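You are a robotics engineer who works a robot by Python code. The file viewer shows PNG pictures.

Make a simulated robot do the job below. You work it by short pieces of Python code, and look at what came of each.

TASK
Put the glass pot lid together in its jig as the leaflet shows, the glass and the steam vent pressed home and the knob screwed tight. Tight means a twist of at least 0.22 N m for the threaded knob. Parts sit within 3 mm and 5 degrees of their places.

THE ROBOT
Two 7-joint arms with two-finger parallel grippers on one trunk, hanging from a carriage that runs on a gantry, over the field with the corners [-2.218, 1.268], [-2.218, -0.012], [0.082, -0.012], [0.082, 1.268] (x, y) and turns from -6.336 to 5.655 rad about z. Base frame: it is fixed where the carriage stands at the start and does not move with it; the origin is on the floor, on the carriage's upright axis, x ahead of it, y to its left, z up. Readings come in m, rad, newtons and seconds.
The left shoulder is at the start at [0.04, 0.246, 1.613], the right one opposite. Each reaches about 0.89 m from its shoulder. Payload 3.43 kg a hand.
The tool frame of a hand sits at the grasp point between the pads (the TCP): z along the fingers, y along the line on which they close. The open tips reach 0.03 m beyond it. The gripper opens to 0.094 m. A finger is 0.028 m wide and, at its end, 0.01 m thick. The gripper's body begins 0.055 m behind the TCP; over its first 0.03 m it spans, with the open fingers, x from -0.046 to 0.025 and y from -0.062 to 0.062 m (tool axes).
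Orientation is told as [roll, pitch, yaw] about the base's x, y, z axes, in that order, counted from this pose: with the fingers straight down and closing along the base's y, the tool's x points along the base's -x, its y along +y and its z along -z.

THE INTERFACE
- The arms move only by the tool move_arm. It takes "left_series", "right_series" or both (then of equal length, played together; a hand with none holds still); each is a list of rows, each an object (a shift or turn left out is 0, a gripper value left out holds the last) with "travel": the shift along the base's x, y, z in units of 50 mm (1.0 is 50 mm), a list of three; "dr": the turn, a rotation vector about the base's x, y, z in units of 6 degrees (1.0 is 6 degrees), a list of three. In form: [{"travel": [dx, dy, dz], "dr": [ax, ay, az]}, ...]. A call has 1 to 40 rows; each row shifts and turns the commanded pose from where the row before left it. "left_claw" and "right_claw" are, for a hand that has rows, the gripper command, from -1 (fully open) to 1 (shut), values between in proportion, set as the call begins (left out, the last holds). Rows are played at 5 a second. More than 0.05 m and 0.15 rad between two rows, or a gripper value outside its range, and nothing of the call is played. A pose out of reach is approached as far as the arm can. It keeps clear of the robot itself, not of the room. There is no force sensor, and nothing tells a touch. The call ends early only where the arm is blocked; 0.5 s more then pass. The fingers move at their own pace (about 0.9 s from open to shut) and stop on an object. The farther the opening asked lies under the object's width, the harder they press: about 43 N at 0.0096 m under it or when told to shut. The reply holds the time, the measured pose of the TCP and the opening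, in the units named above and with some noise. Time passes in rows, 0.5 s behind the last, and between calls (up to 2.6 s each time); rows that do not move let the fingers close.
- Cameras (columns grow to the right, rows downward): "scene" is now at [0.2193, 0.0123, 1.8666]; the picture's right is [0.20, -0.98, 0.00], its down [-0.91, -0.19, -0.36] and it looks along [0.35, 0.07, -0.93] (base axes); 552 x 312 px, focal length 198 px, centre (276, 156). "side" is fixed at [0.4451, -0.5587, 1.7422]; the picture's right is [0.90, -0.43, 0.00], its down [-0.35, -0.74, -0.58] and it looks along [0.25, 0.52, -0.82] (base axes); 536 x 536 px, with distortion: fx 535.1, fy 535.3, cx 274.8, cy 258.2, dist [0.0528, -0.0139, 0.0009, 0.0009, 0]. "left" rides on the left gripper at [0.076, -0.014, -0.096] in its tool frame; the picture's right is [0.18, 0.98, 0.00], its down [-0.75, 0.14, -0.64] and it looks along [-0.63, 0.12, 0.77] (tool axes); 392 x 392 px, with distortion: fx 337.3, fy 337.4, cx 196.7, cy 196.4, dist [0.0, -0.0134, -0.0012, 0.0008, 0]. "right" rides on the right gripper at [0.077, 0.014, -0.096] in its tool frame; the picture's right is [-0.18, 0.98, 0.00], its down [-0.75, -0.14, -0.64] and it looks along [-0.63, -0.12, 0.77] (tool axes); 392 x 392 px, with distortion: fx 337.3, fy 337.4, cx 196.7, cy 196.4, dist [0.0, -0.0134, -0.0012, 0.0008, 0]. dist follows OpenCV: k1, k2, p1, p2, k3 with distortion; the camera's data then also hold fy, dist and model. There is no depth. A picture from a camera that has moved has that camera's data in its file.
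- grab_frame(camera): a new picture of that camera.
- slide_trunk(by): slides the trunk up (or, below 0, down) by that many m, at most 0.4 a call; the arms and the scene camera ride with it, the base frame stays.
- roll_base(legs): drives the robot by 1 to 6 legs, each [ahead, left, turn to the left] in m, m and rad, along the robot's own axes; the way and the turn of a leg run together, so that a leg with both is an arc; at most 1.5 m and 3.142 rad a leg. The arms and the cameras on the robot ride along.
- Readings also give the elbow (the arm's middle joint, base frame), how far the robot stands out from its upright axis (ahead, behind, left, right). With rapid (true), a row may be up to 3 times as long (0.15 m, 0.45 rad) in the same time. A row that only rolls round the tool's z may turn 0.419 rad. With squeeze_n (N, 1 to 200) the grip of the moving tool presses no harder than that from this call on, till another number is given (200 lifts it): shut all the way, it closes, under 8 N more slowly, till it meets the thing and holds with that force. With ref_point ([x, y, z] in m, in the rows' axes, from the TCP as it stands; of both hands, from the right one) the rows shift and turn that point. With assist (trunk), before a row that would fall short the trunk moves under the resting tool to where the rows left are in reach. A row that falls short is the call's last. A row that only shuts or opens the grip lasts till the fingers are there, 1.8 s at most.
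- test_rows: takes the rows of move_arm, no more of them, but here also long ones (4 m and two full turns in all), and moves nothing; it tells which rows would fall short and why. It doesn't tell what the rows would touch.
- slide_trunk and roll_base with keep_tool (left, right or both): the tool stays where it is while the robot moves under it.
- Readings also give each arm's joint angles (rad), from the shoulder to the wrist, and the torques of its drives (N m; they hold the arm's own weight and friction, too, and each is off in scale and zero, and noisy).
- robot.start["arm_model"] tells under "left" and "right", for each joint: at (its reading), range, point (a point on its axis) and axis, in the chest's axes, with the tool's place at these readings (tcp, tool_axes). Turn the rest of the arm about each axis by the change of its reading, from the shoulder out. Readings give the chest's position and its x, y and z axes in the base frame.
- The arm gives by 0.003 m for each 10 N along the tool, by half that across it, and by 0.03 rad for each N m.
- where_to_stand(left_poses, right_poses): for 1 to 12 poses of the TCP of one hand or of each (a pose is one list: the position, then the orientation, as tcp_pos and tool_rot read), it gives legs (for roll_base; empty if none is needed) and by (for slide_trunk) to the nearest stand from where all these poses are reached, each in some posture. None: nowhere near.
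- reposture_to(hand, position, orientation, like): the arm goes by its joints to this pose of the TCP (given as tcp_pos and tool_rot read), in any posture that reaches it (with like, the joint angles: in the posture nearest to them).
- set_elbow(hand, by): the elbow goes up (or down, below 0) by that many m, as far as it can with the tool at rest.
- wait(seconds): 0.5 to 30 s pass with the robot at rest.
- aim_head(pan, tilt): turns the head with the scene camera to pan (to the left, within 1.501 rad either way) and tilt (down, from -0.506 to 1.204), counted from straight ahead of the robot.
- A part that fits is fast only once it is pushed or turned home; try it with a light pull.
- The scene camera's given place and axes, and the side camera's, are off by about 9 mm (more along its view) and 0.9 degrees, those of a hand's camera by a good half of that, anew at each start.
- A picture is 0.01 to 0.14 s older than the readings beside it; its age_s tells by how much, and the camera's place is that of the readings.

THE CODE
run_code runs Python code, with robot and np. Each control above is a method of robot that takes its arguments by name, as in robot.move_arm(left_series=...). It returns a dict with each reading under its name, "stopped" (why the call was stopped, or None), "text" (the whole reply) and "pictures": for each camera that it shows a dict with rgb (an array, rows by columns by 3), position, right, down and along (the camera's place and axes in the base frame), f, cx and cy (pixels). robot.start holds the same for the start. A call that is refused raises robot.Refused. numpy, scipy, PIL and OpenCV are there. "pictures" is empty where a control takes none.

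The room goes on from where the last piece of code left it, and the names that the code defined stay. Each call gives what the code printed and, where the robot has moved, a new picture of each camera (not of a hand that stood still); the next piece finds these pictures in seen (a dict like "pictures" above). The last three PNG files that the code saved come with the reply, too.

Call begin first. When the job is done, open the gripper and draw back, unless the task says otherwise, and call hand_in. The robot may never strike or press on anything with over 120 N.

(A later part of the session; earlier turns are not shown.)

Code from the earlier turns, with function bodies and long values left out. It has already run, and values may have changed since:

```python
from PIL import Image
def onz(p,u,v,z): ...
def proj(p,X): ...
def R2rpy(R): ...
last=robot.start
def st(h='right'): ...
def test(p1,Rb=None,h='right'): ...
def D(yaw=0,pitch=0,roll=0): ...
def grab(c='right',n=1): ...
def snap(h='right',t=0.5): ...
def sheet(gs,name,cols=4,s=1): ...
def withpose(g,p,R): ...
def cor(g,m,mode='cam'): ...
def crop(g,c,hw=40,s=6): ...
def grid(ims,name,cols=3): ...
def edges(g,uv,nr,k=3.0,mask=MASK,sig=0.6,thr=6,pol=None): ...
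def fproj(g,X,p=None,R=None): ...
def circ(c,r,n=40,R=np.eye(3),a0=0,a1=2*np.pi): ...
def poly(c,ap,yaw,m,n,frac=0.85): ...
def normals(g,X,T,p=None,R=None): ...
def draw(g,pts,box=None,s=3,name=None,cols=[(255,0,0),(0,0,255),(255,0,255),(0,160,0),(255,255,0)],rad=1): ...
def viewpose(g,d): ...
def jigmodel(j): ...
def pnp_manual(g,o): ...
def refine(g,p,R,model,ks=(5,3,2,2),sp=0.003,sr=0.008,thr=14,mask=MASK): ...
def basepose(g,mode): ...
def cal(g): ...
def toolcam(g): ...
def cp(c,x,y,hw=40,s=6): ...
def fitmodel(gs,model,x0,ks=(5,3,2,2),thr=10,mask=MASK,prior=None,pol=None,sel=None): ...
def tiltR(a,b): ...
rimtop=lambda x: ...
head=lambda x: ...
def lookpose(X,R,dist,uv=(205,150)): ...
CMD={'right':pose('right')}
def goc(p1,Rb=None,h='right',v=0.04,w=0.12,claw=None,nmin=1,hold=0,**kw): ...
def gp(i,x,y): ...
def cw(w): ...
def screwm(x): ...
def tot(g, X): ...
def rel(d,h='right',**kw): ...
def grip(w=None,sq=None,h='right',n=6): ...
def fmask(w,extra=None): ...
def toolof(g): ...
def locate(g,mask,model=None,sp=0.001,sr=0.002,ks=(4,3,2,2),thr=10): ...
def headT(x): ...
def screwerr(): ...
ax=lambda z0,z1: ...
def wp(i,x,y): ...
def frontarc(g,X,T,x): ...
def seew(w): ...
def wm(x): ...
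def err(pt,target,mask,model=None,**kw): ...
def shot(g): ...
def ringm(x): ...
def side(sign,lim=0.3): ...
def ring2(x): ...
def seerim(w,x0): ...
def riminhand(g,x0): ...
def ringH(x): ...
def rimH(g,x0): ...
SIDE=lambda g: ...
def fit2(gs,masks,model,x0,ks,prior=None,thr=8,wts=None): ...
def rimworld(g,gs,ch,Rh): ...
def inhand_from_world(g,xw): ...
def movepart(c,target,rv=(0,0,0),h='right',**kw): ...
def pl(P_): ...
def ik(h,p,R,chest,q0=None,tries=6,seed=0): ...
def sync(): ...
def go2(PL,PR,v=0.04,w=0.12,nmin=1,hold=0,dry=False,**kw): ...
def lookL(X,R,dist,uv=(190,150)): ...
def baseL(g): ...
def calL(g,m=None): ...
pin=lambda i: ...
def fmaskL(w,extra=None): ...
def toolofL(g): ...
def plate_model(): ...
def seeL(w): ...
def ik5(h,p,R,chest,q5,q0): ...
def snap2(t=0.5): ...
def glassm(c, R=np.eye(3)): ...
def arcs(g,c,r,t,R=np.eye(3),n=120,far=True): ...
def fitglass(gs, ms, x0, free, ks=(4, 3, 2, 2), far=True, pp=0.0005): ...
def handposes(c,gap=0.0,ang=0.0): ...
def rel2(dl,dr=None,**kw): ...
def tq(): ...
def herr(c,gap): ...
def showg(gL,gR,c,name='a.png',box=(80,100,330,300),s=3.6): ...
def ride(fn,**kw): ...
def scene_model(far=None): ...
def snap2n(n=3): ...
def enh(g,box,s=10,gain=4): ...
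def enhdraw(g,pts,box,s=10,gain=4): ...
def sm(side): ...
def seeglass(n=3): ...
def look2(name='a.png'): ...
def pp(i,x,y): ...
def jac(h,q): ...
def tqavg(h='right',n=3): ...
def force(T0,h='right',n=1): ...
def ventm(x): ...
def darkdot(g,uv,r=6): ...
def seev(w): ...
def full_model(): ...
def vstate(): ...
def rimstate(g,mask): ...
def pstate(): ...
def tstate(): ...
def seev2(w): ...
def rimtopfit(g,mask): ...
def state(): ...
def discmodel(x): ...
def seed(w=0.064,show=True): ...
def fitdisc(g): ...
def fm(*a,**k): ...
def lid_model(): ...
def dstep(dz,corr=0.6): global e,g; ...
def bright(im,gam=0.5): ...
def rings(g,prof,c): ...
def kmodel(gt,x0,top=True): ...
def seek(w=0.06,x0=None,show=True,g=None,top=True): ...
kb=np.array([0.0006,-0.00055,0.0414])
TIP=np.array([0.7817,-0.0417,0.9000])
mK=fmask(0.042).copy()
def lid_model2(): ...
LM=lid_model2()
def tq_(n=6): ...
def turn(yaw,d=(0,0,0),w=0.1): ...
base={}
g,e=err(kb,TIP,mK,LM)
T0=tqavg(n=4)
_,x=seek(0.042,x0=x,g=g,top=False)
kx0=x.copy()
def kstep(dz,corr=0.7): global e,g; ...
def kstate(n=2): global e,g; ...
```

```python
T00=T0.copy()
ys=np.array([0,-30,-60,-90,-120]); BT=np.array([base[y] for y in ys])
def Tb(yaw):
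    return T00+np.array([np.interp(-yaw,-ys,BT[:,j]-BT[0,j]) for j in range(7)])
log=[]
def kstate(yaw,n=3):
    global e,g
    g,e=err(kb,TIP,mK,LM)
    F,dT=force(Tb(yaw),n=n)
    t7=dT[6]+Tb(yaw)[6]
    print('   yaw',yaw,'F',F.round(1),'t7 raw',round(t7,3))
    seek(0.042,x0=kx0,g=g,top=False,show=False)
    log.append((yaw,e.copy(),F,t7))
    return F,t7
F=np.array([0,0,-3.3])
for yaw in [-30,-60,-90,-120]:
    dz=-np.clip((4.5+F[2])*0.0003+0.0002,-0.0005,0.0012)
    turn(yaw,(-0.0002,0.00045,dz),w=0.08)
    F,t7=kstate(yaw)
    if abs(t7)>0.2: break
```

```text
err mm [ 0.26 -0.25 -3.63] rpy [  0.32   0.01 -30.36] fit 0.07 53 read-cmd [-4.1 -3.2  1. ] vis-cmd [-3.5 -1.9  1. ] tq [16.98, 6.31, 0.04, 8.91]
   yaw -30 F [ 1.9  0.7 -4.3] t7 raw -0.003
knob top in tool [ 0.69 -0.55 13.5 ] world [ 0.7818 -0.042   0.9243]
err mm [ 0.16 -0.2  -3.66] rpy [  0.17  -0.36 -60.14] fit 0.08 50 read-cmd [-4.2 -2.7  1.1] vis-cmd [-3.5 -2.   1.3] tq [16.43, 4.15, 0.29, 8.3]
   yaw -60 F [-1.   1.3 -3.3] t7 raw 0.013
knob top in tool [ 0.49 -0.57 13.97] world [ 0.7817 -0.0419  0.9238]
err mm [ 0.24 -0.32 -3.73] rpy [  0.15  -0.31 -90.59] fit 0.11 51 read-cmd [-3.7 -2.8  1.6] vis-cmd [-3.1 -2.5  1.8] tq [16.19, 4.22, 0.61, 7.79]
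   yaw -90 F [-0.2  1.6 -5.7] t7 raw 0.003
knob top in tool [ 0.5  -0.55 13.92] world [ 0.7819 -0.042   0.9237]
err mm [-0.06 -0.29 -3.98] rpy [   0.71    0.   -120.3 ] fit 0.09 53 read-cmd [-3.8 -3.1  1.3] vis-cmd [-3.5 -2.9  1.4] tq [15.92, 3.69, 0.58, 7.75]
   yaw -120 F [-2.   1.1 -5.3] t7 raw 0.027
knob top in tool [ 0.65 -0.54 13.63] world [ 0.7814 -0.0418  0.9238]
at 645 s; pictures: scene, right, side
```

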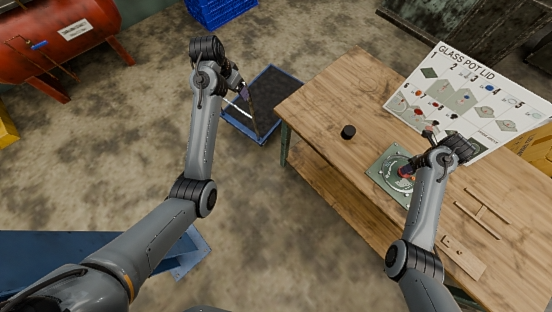

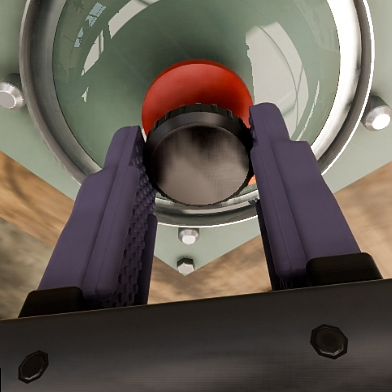

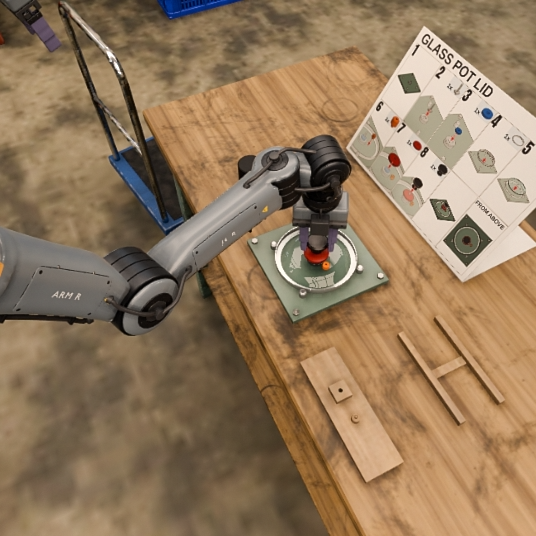

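```python
test(CMD['right'][0],D(-200))
for yaw in [-150,-180]:
    dz=-np.clip((4.5+F[2])*0.0003+0.00015,-0.0005,0.0012)
    turn(yaw,(0,0,dz),w=0.08)
    F,t7=kstate(yaw); st('right')
    if abs(t7)>0.2: break
```

```text
every row is in reach
err mm [-0.15 -0.27 -4.  ] rpy [   0.53    0.33 -150.48] fit 0.09 50 read-cmd [-2.5 -2.   2.2] vis-cmd [-3.6 -2.9  1.3] tq [16.1, 3.96, 0.36, 7.49]
   yaw -150 F [-1.4  1.4 -5.9] t7 raw 0.047
knob top in tool [ 0.65 -0.53 13.61] world [ 0.7813 -0.0418  0.9238]
right t 649.2 p [ 0.782  -0.0416  0.9383] rpy [   0.5    0.4 -150.5] w 0.0398 q [0.492, 0.169, 0.155, 1.134, 0.763, -1.667, 2.272] elb [0.4413, -0.1252, 1.1251] chest [0.083, -0.0067, 1.407]
err mm [-0.74 -0.33 -3.9 ] rpy [  0.08   0.56 179.66] fit 0.07 52 read-cmd [-3.9 -2.2  0.9] vis-cmd [-4.2 -3.1  1.1] tq [16.29, 3.1, 0.63, 7.24]
   yaw -180 F [-3.7  1.7 -3.9] t7 raw 0.02
knob top in tool [ 0.5  -0.57 13.91] world [ 0.7806 -0.042   0.9236]
right t 653.1 p [ 0.7802 -0.0416  0.9373] rpy [  0.1   0.6 179.7] w 0.0398 q [0.543, 0.164, 0.127, 1.058, 1.019, -1.649, 2.559] elb [0.4526, -0.1149, 1.1389] chest [0.0825, -0.0068, 1.4079]
at 653 s; pictures: scene, right, side
```

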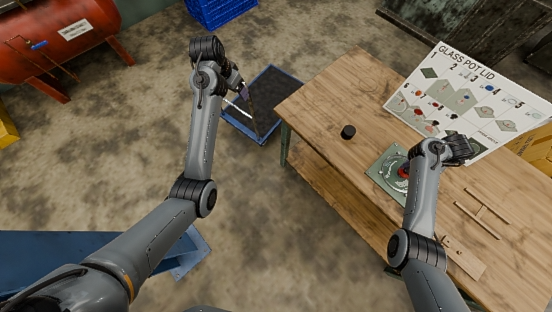

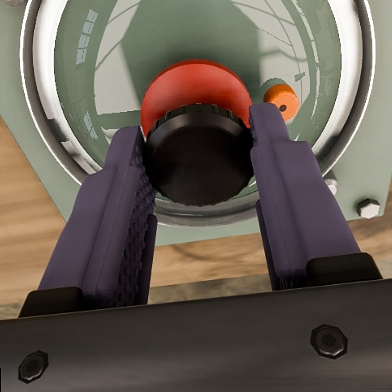

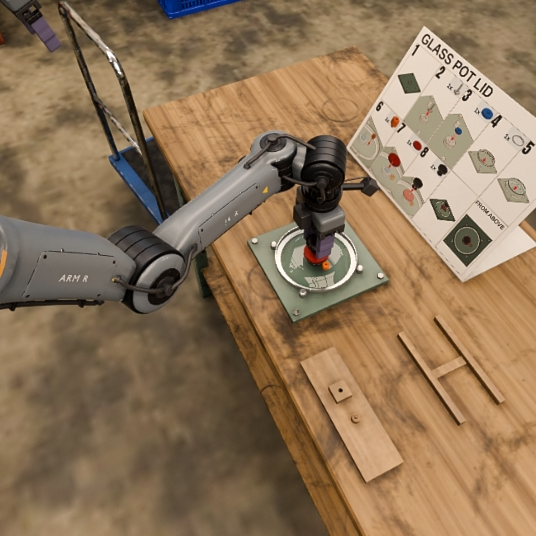

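```python
rel([0.0005,0,0.0008],v=0.001)
grip(0.056,n=5)
KT=np.array([0.7817,-0.0418,0.9238])
def spin(yaw,d=(0,0,0),w=0.14):
    p,R=CMD['right']
    # long way round is split so the direction is sure
    goc(p+np.array(d,float),D(yaw),v=0.002,w=w)
spin(-90,(0.0,-0.0005,0))
g,x=seek(0.056)
gt=toolcam(g)
x5=fitmodel([gt],kmodel(gt,x),np.r_[x,0,0],ks=(3,2,2),mask=fmask(0.056),thr=6)[0]
print((x5[:3]*1000).round(2),np.degrees(x5[3:]).round(1))
spin(0,(0.0008,-0.0012,0))
g,x=seek(0.056,top=False,show=False)
st('right')
```

```text
width 0.0561
knob top in tool [-0.16  2.21 12.72] world [ 0.7814 -0.0422  0.9235]
[-0.21  2.21 12.8 ] [ 0.4 -1. ]
knob top in tool [-0.95  0.66 12.39] world [ 0.7819 -0.043   0.9238]
right t 661.9 p [ 0.7807 -0.0439  0.936 ] rpy [ 0.2  0.1 -0.5] w 0.0561 q [0.461, 0.164, 0.435, 1.178, -0.489, -1.677, 0.661] elb [0.4372, -0.1396, 1.12] chest [0.0819, -0.0066, 1.4074]
at 662 s; pictures: scene, right, side, a.png
```

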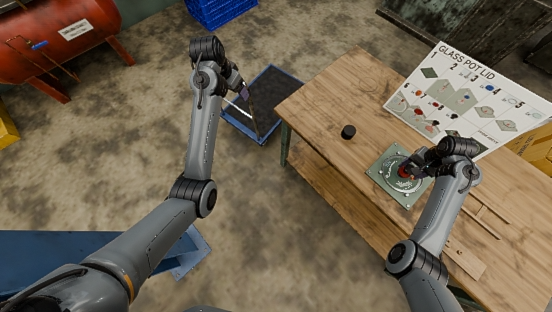

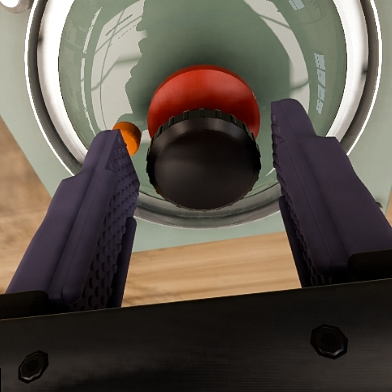

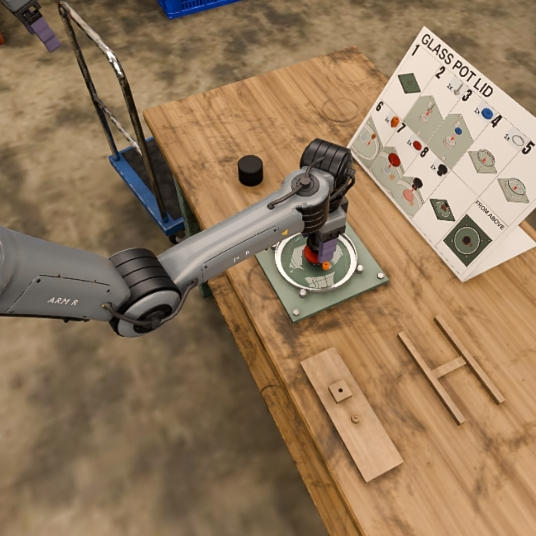

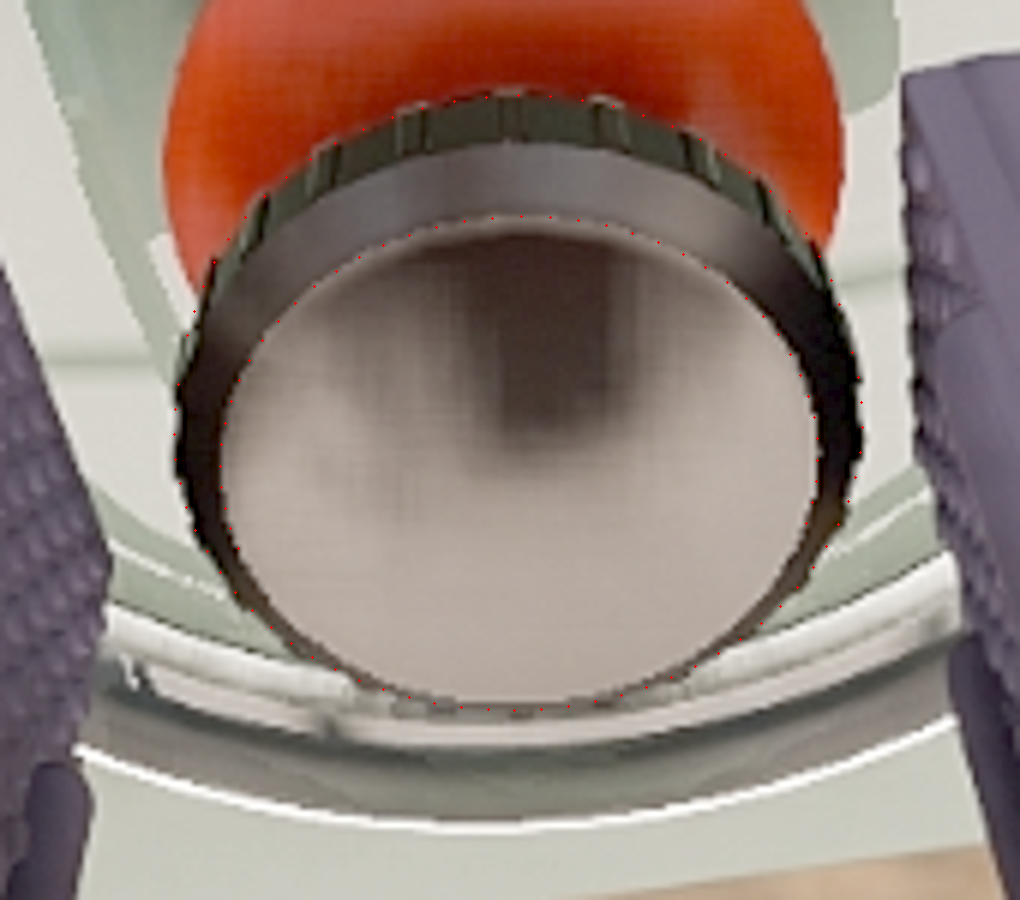

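```python
import io,contextlib
def quiet(f,*a,**k):
    with contextlib.redirect_stdout(io.StringIO()):
        return f(*a,**k)
kT=np.array([0.0002,-0.0005,0.0137])
def centre():
    global x
    for i in range(3):
        g,x=quiet(seek,0.056,top=False,show=False)
        d=x-kT
        if np.hypot(d[0],d[1])<0.0007 and abs(d[2])<0.001: break
        rel(CMD['right'][1]@d*0.9,v=0.002)
    print('centred',(d*1000).round(1))
def ff(yaw): return np.array([np.interp(-yaw,[0,60,120,180],[0,-0.0006,-0.0006,0.0003]),np.interp(-yaw,[0,60,120,180],[0,0.0007,0.0016,0.0016]),0])
def look(yaw,n=2):
    global e,g,KT
    g,e=quiet(err,kb,TIP,mK,LM)
    F,dT=force(Tb(yaw),n=n)
    t7=dT[6]+Tb(yaw)[6]
    _,xx=quiet(seek,0.042,x0=kx0,g=g,top=False,show=False)
    p,R=toolof(g); W=p+R@xx
    print(' yaw %4d e'%yaw,(e*1000).round(2),'top',W.round(4),'F',F.round(1),'t7 %.3f'%t7,'act yaw %.1f'%np.degrees(R2rpy(R)[2]))
    log.append((yaw,e.copy(),F,t7,W))
    return F,t7,W
total=180
def stroke(step=45,sq=20,lim=0.15,end=180):
    global T00,kb,kx0,total,KT,x
    centre()
    T00=tqavg(n=3)
    quiet(grip,None,sq,n=7)
    g,x=quiet(seek,0.042,x0=kT,top=False,show=False)
    kx0=x.copy(); kb=np.array([x[0],x[1],0.0414+0.5*(x[2]-0.0139)])
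    rel([0,0,-0.0008],v=0.001)
    F,t7,W=look(0); y0=0; Ws=[W]
    for yaw in range(-step,-end-1,-step):
        dz=-np.clip((3.5+F[2])*0.00025+step/360*0.001,-0.0005,0.0012)
        turn(yaw,ff(yaw)-ff(y0)+[0,0,dz],w=0.1); y0=yaw; total+=step
        F,t7,W=look(yaw); Ws.append(W)
        if abs(t7)>lim: print('TORQUE'); return True
    KT=np.r_[0.7817,-0.0418,np.mean([w[2] for w in Ws[-2:]])]
    print('total',total,'mean top z',np.mean([w[2] for w in Ws]).round(5))
    return False
def back():
    yaw=log[-1][0]
    rel([0,0,0.0008],v=0.001)
    quiet(grip,0.056,n=5)
    if yaw<-100: spin(-90,ff(-90)-ff(yaw)); yaw=-90
    spin(0,ff(0)-ff(yaw))
print(R2rpy(D(-45)))
tight=stroke()
```

```text
[ 0.      0.     -0.7854]
centred [0.  0.2 0. ]
 yaw    0 e [ 0.33 -0.44 -3.62] top [ 0.7822 -0.0423  0.9241] F [ 2.5 -0.9 -3.3] t7 0.010 act yaw -0.5
 yaw  -45 e [-0.17 -0.5  -3.85] top [ 0.7813 -0.0425  0.9238] F [-0.1 -1.1 -2.6] t7 0.020 act yaw -45.6
 yaw  -90 e [ 0.04 -0.57 -3.77] top [ 0.7816 -0.0424  0.9238] F [-0.1  0.7 -0.4] t7 -0.005 act yaw -90.1
 yaw -135 e [ 0.14 -0.16 -4.18] top [ 0.7819 -0.0417  0.9236] F [ 1.   1.1 -3.7] t7 0.040 act yaw -135.2
 yaw -180 e [ 0.24 -0.13 -4.12] top [ 0.7819 -0.0416  0.9234] F [ 2.5  1.4 -4.3] t7 0.020 act yaw 179.8
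total 360 mean top z 0.92375
at 684 s; pictures: scene, right, side
```

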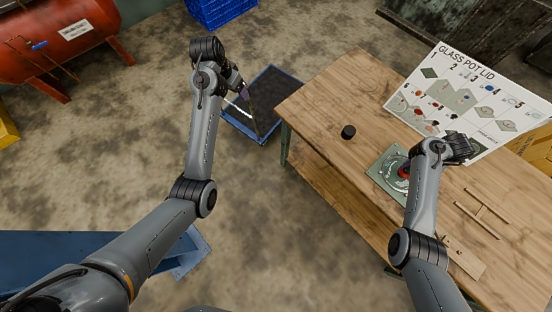

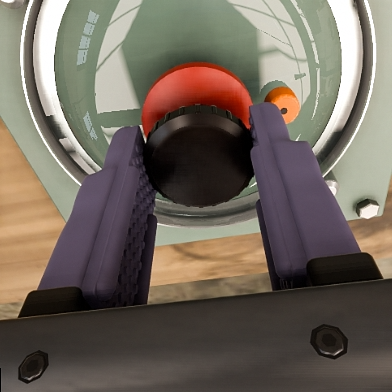

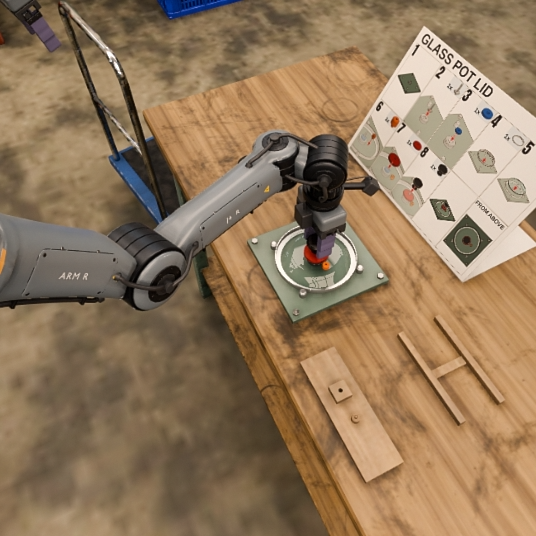

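```python
back(); tight=stroke()
if not tight:
    back(); tight=stroke()
```

```text
centred [-0.2 -0.7  0. ]
 yaw    0 e [ 0.15 -0.13 -3.91] top [ 0.7819 -0.0419  0.9237] F [-0.3  0.  -0.2] t7 -0.030 act yaw -0.3
 yaw  -45 e [ 0.18 -0.21 -4.31] top [ 0.7819 -0.0419  0.9233] F [ 1.   0.3 -3.2] t7 0.035 act yaw -45.2
 yaw  -90 e [ 0.2  -0.51 -4.26] top [ 0.7818 -0.0423  0.9234] F [ 0.6  0.3 -3.2] t7 0.015 act yaw -90.5
 yaw -135 e [ 0.12 -0.36 -4.58] top [ 0.7817 -0.0421  0.923 ] F [ 1.3  0.8 -3.4] t7 -0.020 act yaw -134.9
 yaw -180 e [-0.16 -0.41 -4.48] top [ 0.7814 -0.0421  0.9228] F [ 0.9  0.4 -4.5] t7 0.020 act yaw -179.8
total 540 mean top z 0.92326
centred [-0.5 -0.5 -0.2]
 yaw    0 e [ 0.01  0.2  -4.45] top [ 0.7818 -0.0416  0.9233] F [ 0.   0.1 -0.3] t7 -0.010 act yaw -0.1
 yaw  -45 e [ 0.34  0.03 -4.82] top [ 0.782  -0.0417  0.9231] F [ 1.2  0.4 -3.6] t7 0.020 act yaw -44.9
 yaw  -90 e [ 0.62 -0.36 -4.91] top [ 0.7823 -0.0431  0.9204] F [ 0.6  0.3 -3.6] t7 0.015 act yaw -90.0
 yaw -135 e [ 0.46 -0.31 -5.17] top [ 0.7821 -0.0418  0.9227] F [-0.4  2.8 -3.6] t7 0.025 act yaw -135.2
 yaw -180 e [ 0.01 -0.4  -5.08] top [ 0.7817 -0.0418  0.9228] F [ 0.4  3.8 -4. ] t7 0.030 act yaw -180.0
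total 720 mean top z 0.92247
at 744 s; pictures: scene, side
```

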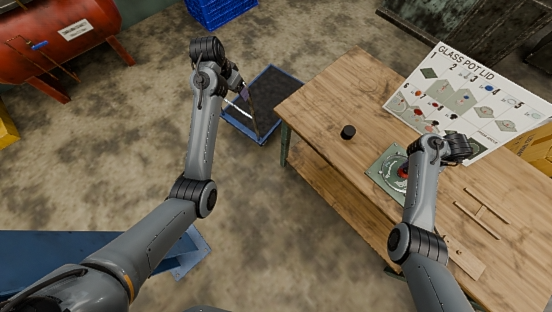

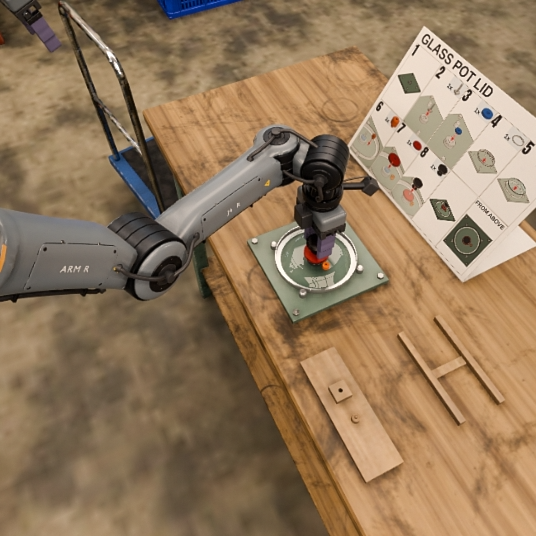

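```python
import time
t0=time.time()
for i in range(3):
    KT[2]=0.9277+log[-1][1][2]
    back(); tight=stroke(step=60)
    if tight: break
print(time.time()-t0)
```

```text
centred [-0.3  0.2  0.2]
 yaw    0 e [ 0.33 -0.25 -5.09] top [ 0.782  -0.042   0.9224] F [ 0.9  0.  -2.7] t7 -0.020 act yaw 0.2
 yaw  -60 e [ 0.26 -0.43 -5.37] top [ 0.7819 -0.0421  0.9221] F [ 1.2  0.8 -3.4] t7 0.040 act yaw -60.0
 yaw -120 e [ 0.03 -0.38 -5.64] top [ 0.7817 -0.0419  0.9219] F [-0.1  2.2 -2.5] t7 0.015 act yaw -119.9
 yaw -180 e [ 0.09 -0.19 -5.63] top [ 0.782  -0.0417  0.9221] F [ 2.8  2.3 -3.6] t7 0.015 act yaw -179.8
total 900 mean top z 0.92216
centred [0.1 0.2 0.2]
 yaw    0 e [ 0.36 -0.41 -5.56] top [ 0.7822 -0.0423  0.9219] F [ 0.7  0.4 -1.6] t7 -0.025 act yaw 0.3
 yaw  -60 e [ 0.09 -0.43 -5.86] top [ 0.7816 -0.0422  0.9216] F [ 1.4  1.1 -3.2] t7 0.030 act yaw -60.1
 yaw -120 e [ 0.12 -0.15 -6.18] top [ 0.7818 -0.0416  0.9214] F [ 2.2  1.8 -5.6] t7 0.030 act yaw -119.8
 yaw -180 e [ 0.05 -0.16 -6.07] top [ 0.7818 -0.0417  0.9216] F [ 2.9  2.8 -5.3] t7 0.030 act yaw -179.7
total 1080 mean top z 0.92163
centred [-0.7  0.   0.3]
 yaw    0 e [ 0.68 -0.49 -6.11] top [ 0.7825 -0.0423  0.9213] F [ 1.9 -0.5 -2.3] t7 -0.015 act yaw 0.6
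 yaw  -60 e [ 0.31 -1.23 -6.33] top [ 0.782  -0.0433  0.9207] F [ 1.7  1.1 -3.2] t7 -0.005 act yaw -59.7
 yaw -120 e [-0.25 -0.75 -6.64] top [ 0.7813 -0.0425  0.9205] F [ 3.   0.2 -4.1] t7 0.000 act yaw -119.6
 yaw -180 e [-0.04 -0.32 -6.6 ] top [ 0.7818 -0.0421  0.9209] F [ 3.3 -0.6 -4.2] t7 0.015 act yaw -179.4
total 1260 mean top z 0.92084
98.38289666175842
at 825 s; pictures: scene, side
```

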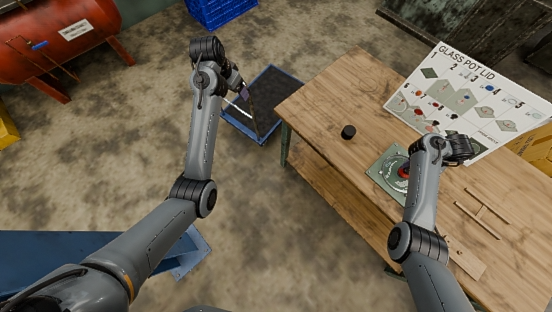

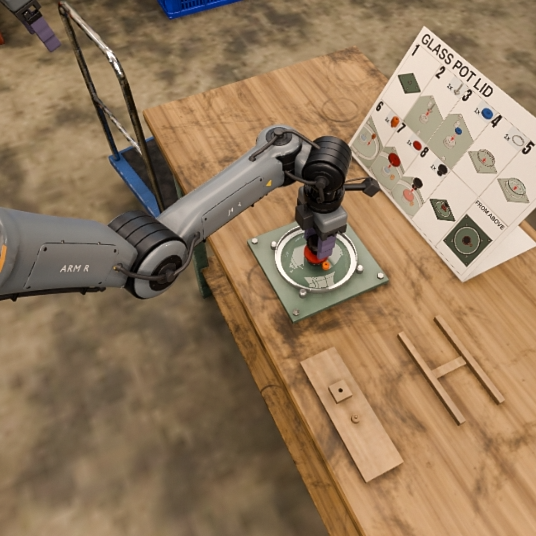

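```python
for i in range(2):
    KT[2]=0.9277+log[-1][1][2]
    back(); tight=stroke(step=36,sq=15,lim=0.1)
    if tight: break
g=grab('right')
```

```text
centred [-0.8  0.4  0.3]
 yaw    0 e [ 0.41 -0.05 -6.75] top [ 0.7822 -0.0419  0.9206] F [ 0.9  0.1 -2.2] t7 -0.025 act yaw 0.6
 yaw  -36 e [ 0.88 -0.51 -7.07] top [ 0.7827 -0.0424  0.9201] F [ 1.2  1.7 -4.7] t7 -0.025 act yaw -35.5
 yaw  -72 e [ 0.66 -0.76 -7.05] top [ 0.7823 -0.0424  0.9204] F [ 4.5  2.4 -6. ] t7 0.040 act yaw -71.4
 yaw -108 e [ 0.32 -0.59 -7.2 ] top [ 0.782  -0.042   0.9207] F [ 1.7  0.7 -0.3] t7 0.030 act yaw -107.3
 yaw -144 e [ 0.57 -0.47 -7.35] top [ 0.7827 -0.042   0.921 ] F [ 2.6  1.3 -3.7] t7 0.035 act yaw -143.5
 yaw -180 e [ 0.6  -0.53 -7.31] top [ 0.7826 -0.0421  0.921 ] F [ 2.4  3.9 -3. ] t7 0.010 act yaw -179.5
total 1440 mean top z 0.92065
centred [-0.3 -0.5 -0.6]
 yaw    0 e [ 0.65  0.23 -7.7 ] top [ 0.7824 -0.0415  0.92  ] F [ 0.8  0.1 -2.4] t7 0.015 act yaw 0.6
 yaw  -36 e [ 0.74 -0.12 -8.04] top [ 0.7822 -0.0417  0.9199] F [ 1.4  1.6 -5.2] t7 0.000 act yaw -35.5
 yaw  -72 e [ 0.56 -0.53 -7.92] top [ 0.7821 -0.042   0.9202] F [-0.2  1.4 -3.1] t7 0.010 act yaw -71.6
 yaw -108 e [ 0.56 -0.28 -8.05] top [ 0.7824 -0.0414  0.9206] F [-1.1  2.5 -2.9] t7 0.030 act yaw -107.6
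 yaw -144 e [ 0.32 -0.45 -8.16] top [ 0.7824 -0.0417  0.9205] F [-0.3  2.4 -3.6] t7 0.005 act yaw -143.5
 yaw -180 e [-0.17 -0.46 -8.07] top [ 0.7818 -0.042   0.9201] F [ 0.5  4.  -3.9] t7 -0.010 act yaw -179.4
total 1620 mean top z 0.92023
at 890 s; pictures: scene, side
```

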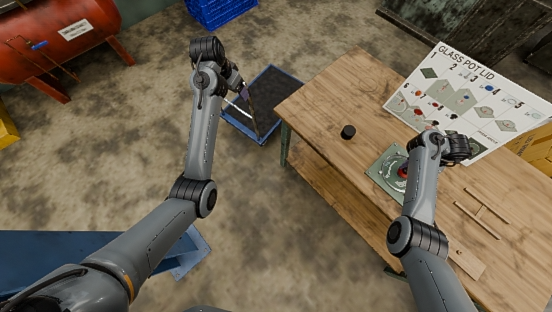

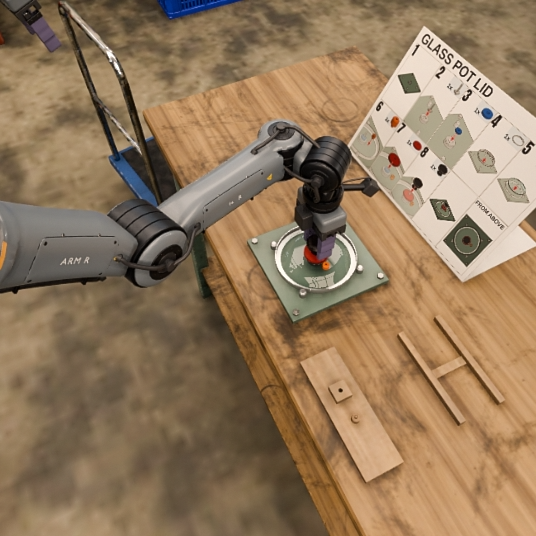

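```python
st('right')
KT[2]=0.9200
back()
st('right')
g,_=err(kb,TIP,fmask(0.056)*mK,LM)
```

```text
right t 890.2 p [ 0.7833 -0.0427  0.9331] rpy [   0.3   -0.1 -179.5] w 0.0407 q [0.644, 0.126, 0.192, 0.904, 1.241, -1.548, 2.286] elb [0.4719, -0.0909, 1.159] chest [0.0821, -0.0069, 1.4101]
right t 897.9 p [ 0.7804 -0.0425  0.933 ] rpy [0.2 0.2 0.7] w 0.0557 q [0.442, 0.157, 0.367, 1.199, -0.166, -1.669, 0.38] elb [0.4324, -0.1347, 1.1185] chest [0.0818, -0.0067, 1.4099]
err mm [-0.1  -0.59 -8.  ] rpy [0.17 0.12 0.45] fit 0.08 45 read-cmd [-3.5 -0.6  2.4] vis-cmd [-2.6 -0.2  2.4] tq [18.17, 6.58, -0.19, 9.2]
at 898 s; pictures: scene, right, side
```

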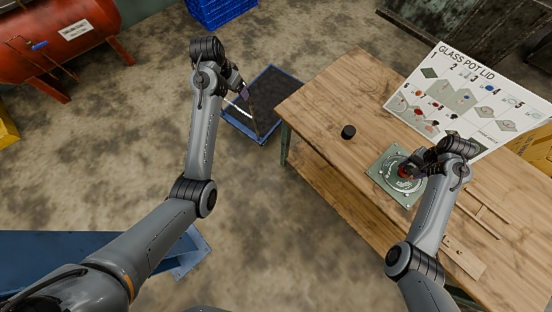

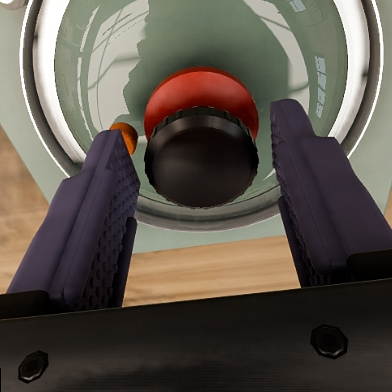

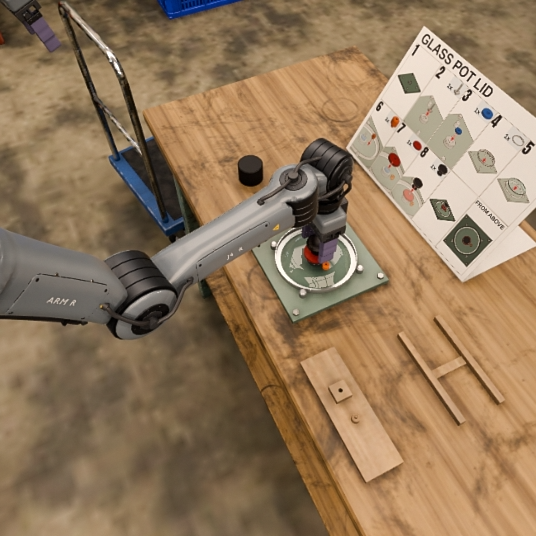

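```python
tight=stroke(step=20,sq=15,lim=0.1)
```

```text
centred [-0.  -0.4 -0.5]
 yaw    0 e [ 0.4  -0.02 -7.82] top [ 0.7822 -0.0418  0.9199] F [-0.   0.  -0.1] t7 0.005 act yaw 0.5
 yaw  -20 e [ 0.22  0.   -7.91] top [ 0.7817 -0.0416  0.9199] F [-0.9  1.6 -2.6] t7 0.010 act yaw -19.4
 yaw  -40 e [ 0.32 -0.13 -8.01] top [ 0.7818 -0.0417  0.92  ] F [ 0.6  2.8 -5.5] t7 0.050 act yaw -39.3
 yaw  -60 e [ 0.3  -0.23 -7.93] top [ 0.7818 -0.0417  0.9202] F [ 0.8  2.6 -4.8] t7 0.015 act yaw -59.4
 yaw  -80 e [ 0.25 -0.56 -7.85] top [ 0.7818 -0.0421  0.9204] F [-0.5  1.9 -3.1] t7 0.065 act yaw -79.5
 yaw -100 e [ 0.21 -0.56 -8.  ] top [ 0.7818 -0.042   0.9204] F [ 1.   1.6 -3.2] t7 0.070 act yaw -99.4
 yaw -120 e [-0.08 -0.45 -8.09] top [ 0.7816 -0.0418  0.9202] F [-1.7  2.9  0.2] t7 0.050 act yaw -119.4
 yaw -140 e [-0.03 -0.32 -8.18] top [ 0.7819 -0.0417  0.9205] F [ 2.1  4.2 -6.2] t7 0.050 act yaw -139.3
 yaw -160 e [-0.13 -0.22 -8.02] top [ 0.7815 -0.0418  0.92  ] F [ 0.3  4.6 -4.1] t7 0.060 act yaw -159.3
 yaw -180 e [-0.18 -0.25 -7.99] top [ 0.7815 -0.0419  0.92  ] F [ 0.9  4.6 -3.5] t7 0.055 act yaw -179.1
total 1800 mean top z 0.92014
at 932 s; pictures: scene, right, side
```

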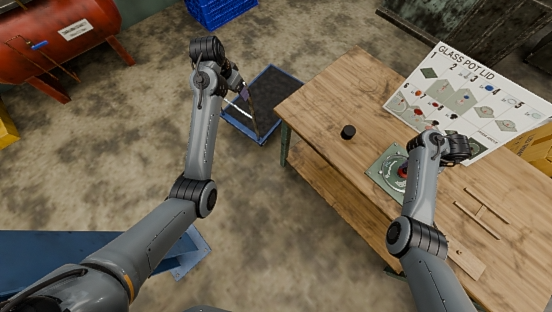

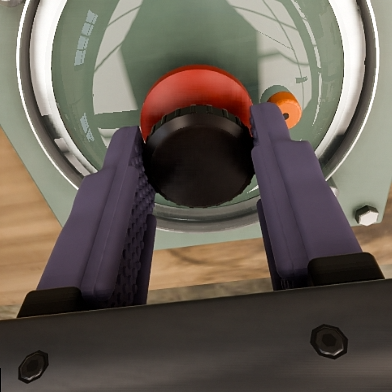

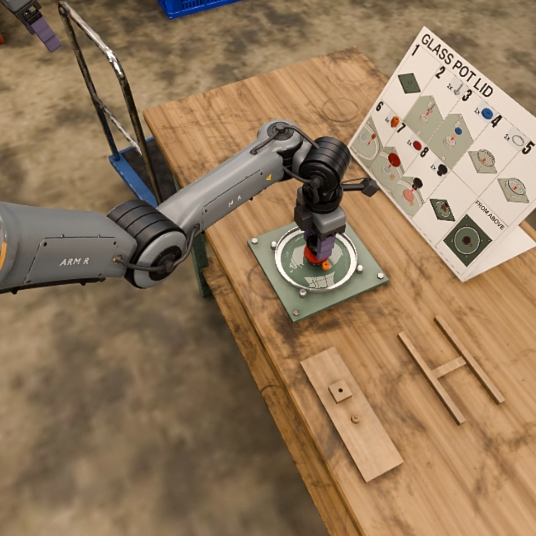

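```python
def ventpos(g):
    vt=np.array([0.782,-0.0785,0.8904])
    uv=np.ravel(proj(g,vt))
    d=darkdot(g,uv,6)
    w=onz(g,d[0],d[1],0.8904)
    return np.array(w)
KT[2]=0.9200
rel([0,0,0.0008],v=0.001); quiet(grip,0.056,n=5)
spin(-90,ff(-90)-ff(-180)+[0,0,0.03])
g=locate(cal(snap()),fmask(0.056),LM)
_,xx=seek(0.056,g=g)
a=np.array(Image.open('a.png'))
draw(g,[proj(g,np.array([[0.782,-0.0785,0.8904]])),fproj(g,LM[0])],(0,0,392,280),3,'b.png');
```

```text
knob top in tool [ 0.16  1.06 43.51] world [ 0.7817 -0.0422  0.9196]
at 938 s; pictures: scene, right, side, a.png, b.png
```

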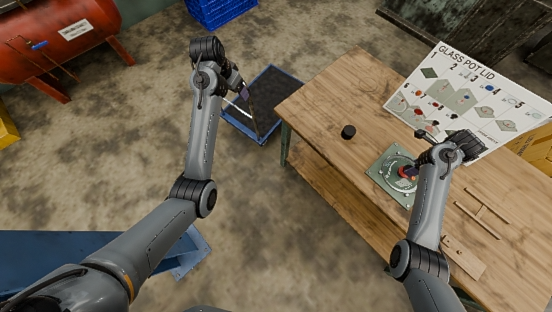

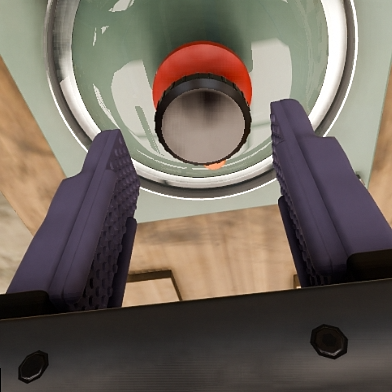

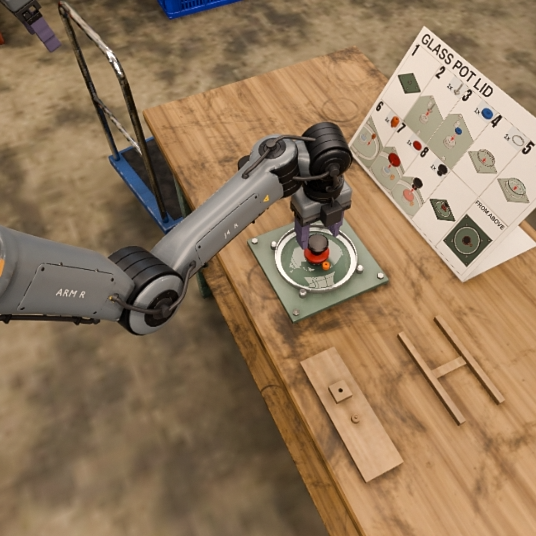

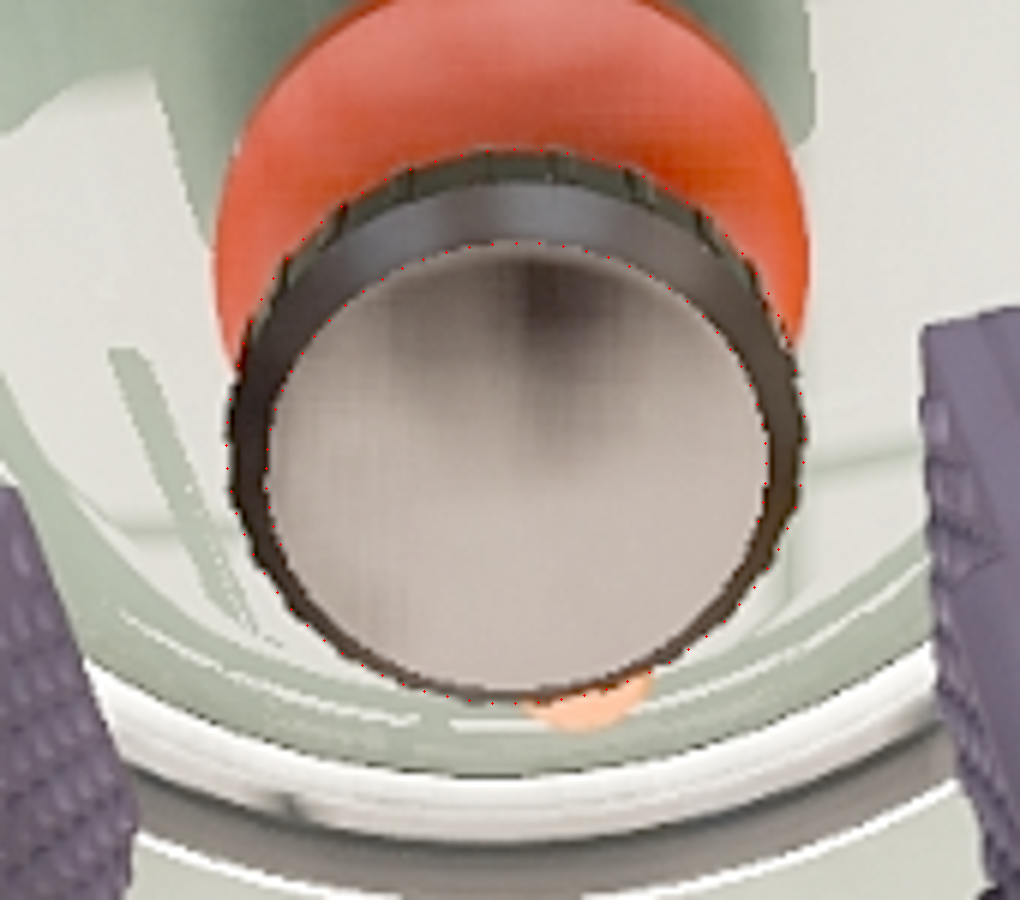

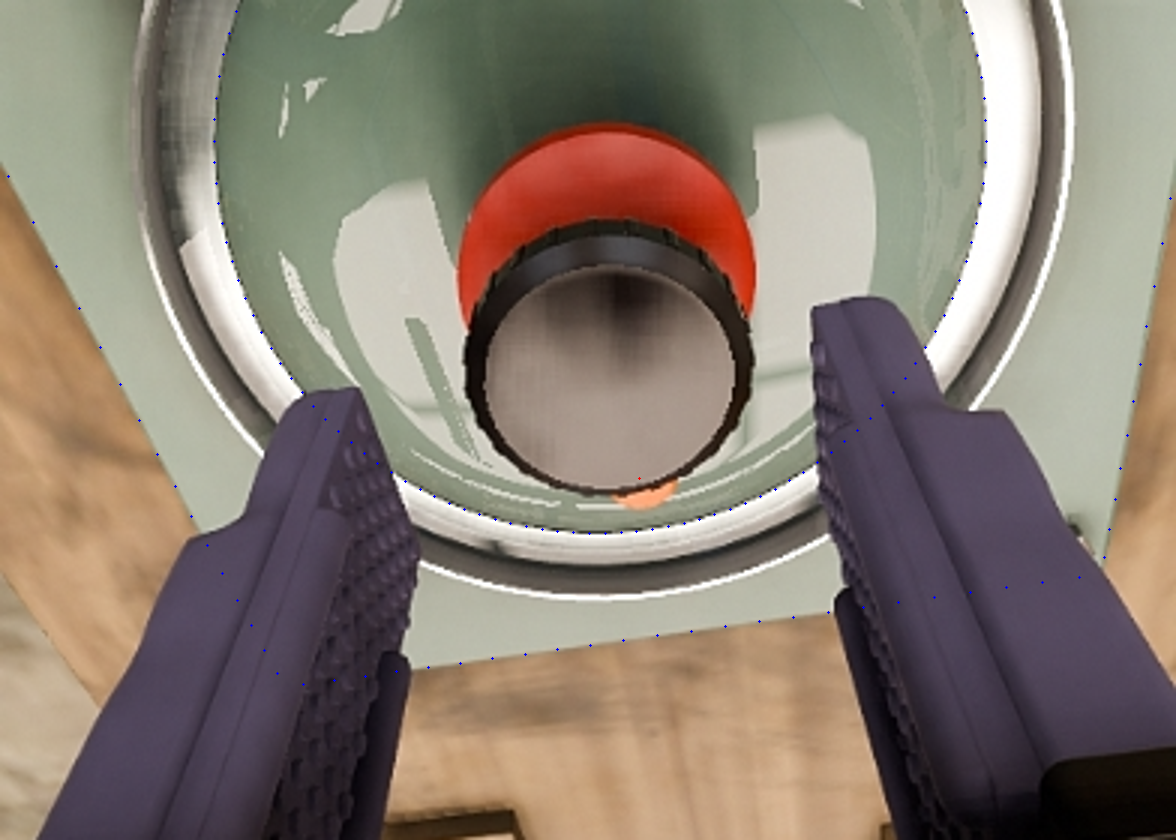

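```python
spin(0,ff(0)-ff(-90))
rel([0,0,-0.03],v=0.005)
_look=look
pics=[]
def look(yaw,n=3):
    r=_look(yaw,n)
    pics.append(draw(g,[proj(g,np.array([[0.782,-0.0785,0.8904]]))],(70,30,330,230),2,rad=2))
    return r
tight=stroke(step=20,sq=18,lim=0.13)
grid(pics,'a.png',3)
```

```text
centred [ 0.1 -0.1  0.5]
 yaw    0 e [ 0.12 -0.19 -7.13] top [ 0.782  -0.042   0.9202] F [ 0.9 -0.3 -1.9] t7 0.040 act yaw 0.7
 yaw  -20 e [ 0.17 -0.24 -7.33] top [ 0.7819 -0.0421  0.9198] F [ 0.4 -1.3 -3.9] t7 0.107 act yaw -19.3
 yaw  -40 e [ 0.18 -0.31 -7.4 ] top [ 0.7818 -0.0421  0.9198] F [ 0.5 -1.5 -3.9] t7 0.117 act yaw -39.2
 yaw  -60 e [ 0.17 -0.4  -7.39] top [ 0.7818 -0.0422  0.9198] F [ 0.2 -1.1 -4.2] t7 0.077 act yaw -59.3
 yaw  -80 e [ 0.26 -0.54 -7.28] top [ 0.7819 -0.0423  0.92  ] F [ 2.4  0.4 -4.7] t7 0.147 act yaw -79.2
TORQUE
at 963 s; pictures: scene, right, side, a.png
```

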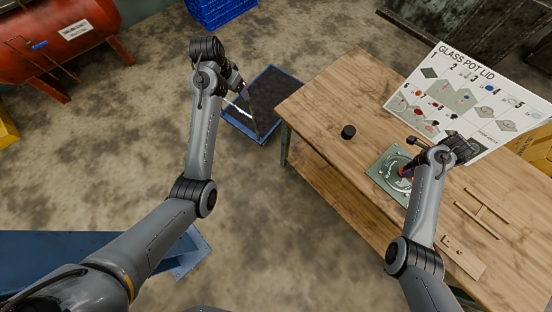

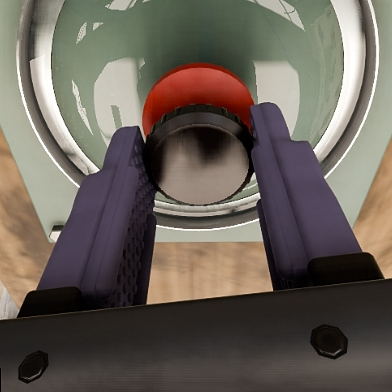

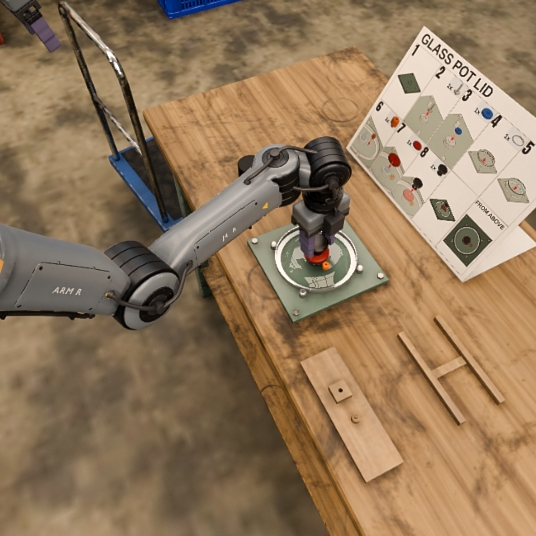

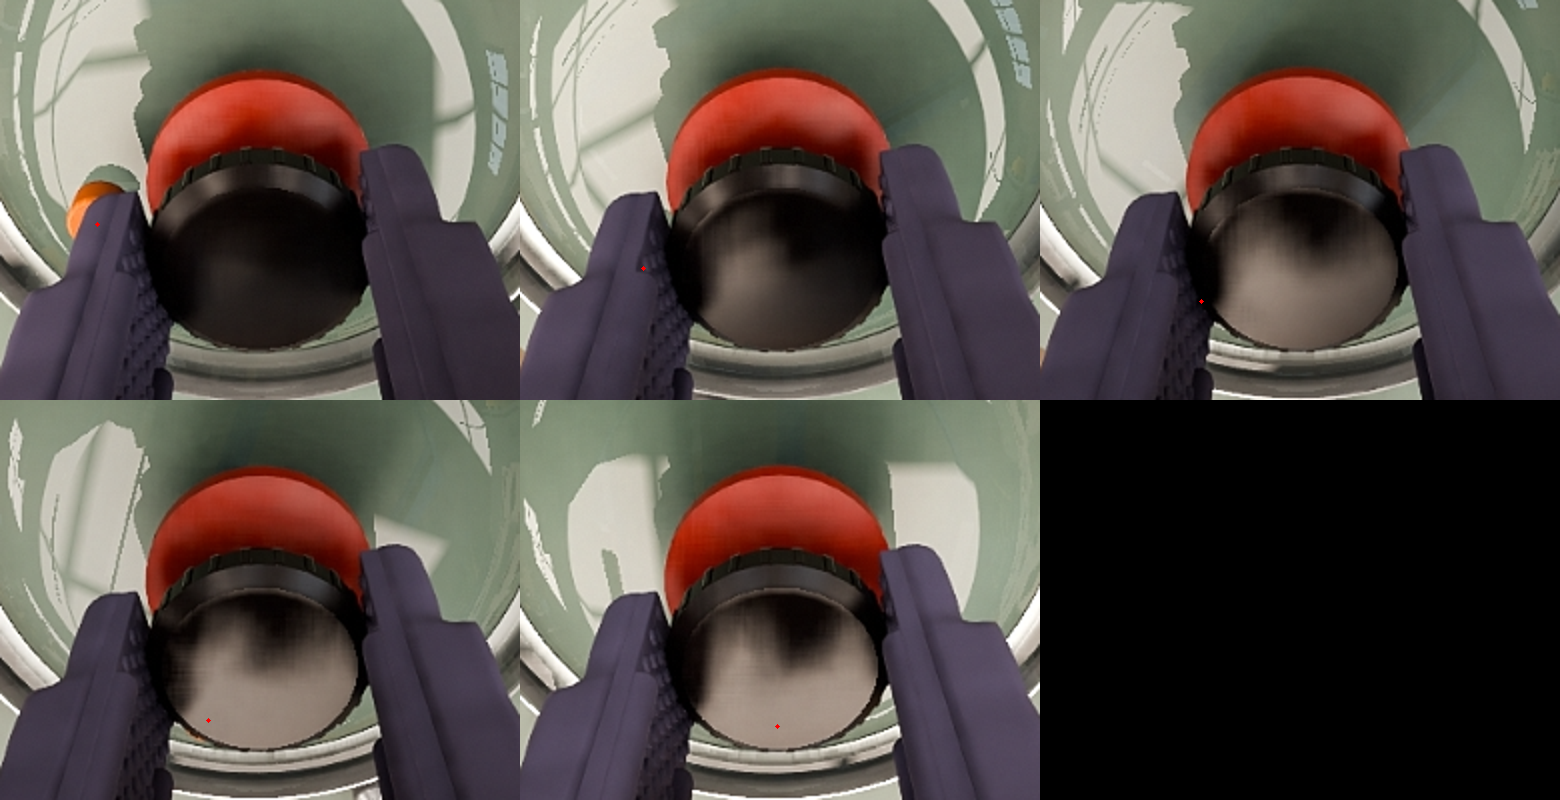

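```python
def sidevent():
    s=robot.grab_frame(camera='side')['pictures']['side']['rgb'].astype(float)
    c=s[255:278,315:340]
    w=((c[...,0]>170)&(c[...,1]>70)&(c[...,1]<170)&(c[...,2]<90)&(c[...,0]-c[...,1]>60)&(c[...,1]-c[...,2]>35))
    yy,xx=np.nonzero(w)
    return np.round([xx.mean()+315,yy.mean()+255,w.sum()],2)
print(sidevent())
quiet(grip,None,30,n=4)
pics=[]
y0=-80
F,t7,W=look(y0,n=5)
for yaw in range(-100,-181,-20):
    dz=-np.clip((3.5+F[2])*0.00025,-0.0005,0.0012)
    turn(yaw,ff(yaw)-ff(y0)+[0,0,dz],w=0.06); y0=yaw; total+=20
    F,t7,W=look(yaw,n=5); print('    vent',sidevent())
    if t7>0.33: break
grid(pics,'a.png',3)
```

```text
[325.66 265.11  38.  ]
 yaw  -80 e [ 0.24 -0.56 -7.26] top [ 0.7819 -0.0423  0.92  ] F [ 0.7 -0.5 -3.5] t7 0.036 act yaw -79.4
 yaw -100 e [ 0.19 -0.57 -7.35] top [ 0.7818 -0.0422  0.92  ] F [ 0.6 -0.6 -4. ] t7 0.124 act yaw -99.1
    vent [325.21 265.1   42.  ]
 yaw -120 e [ 0.13 -0.49 -7.57] top [ 0.7819 -0.0419  0.9203] F [ 0.6 -0.2 -4.8] t7 0.124 act yaw -118.8
    vent [324.88 265.05  40.  ]
 yaw -140 e [ 0.1  -0.44 -7.59] top [ 0.7817 -0.042   0.9198] F [ 2.   1.3 -3.6] t7 0.152 act yaw -138.8
    vent [323.76 265.52  42.  ]
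 yaw -160 e [ 0.03 -0.39 -7.43] top [ 0.7816 -0.042   0.9199] F [-0.6  0.5 -2.1] t7 0.152 act yaw -159.1
    vent [323.3  265.85  40.  ]
 yaw -180 e [-0.04 -0.33 -7.4 ] top [ 0.7816 -0.0419  0.9198] F [ 3.6  1.8 -6.3] t7 0.188 act yaw -178.8
    vent [323.08 265.74  39.  ]
at 990 s; pictures: scene, right, side, a.png
```

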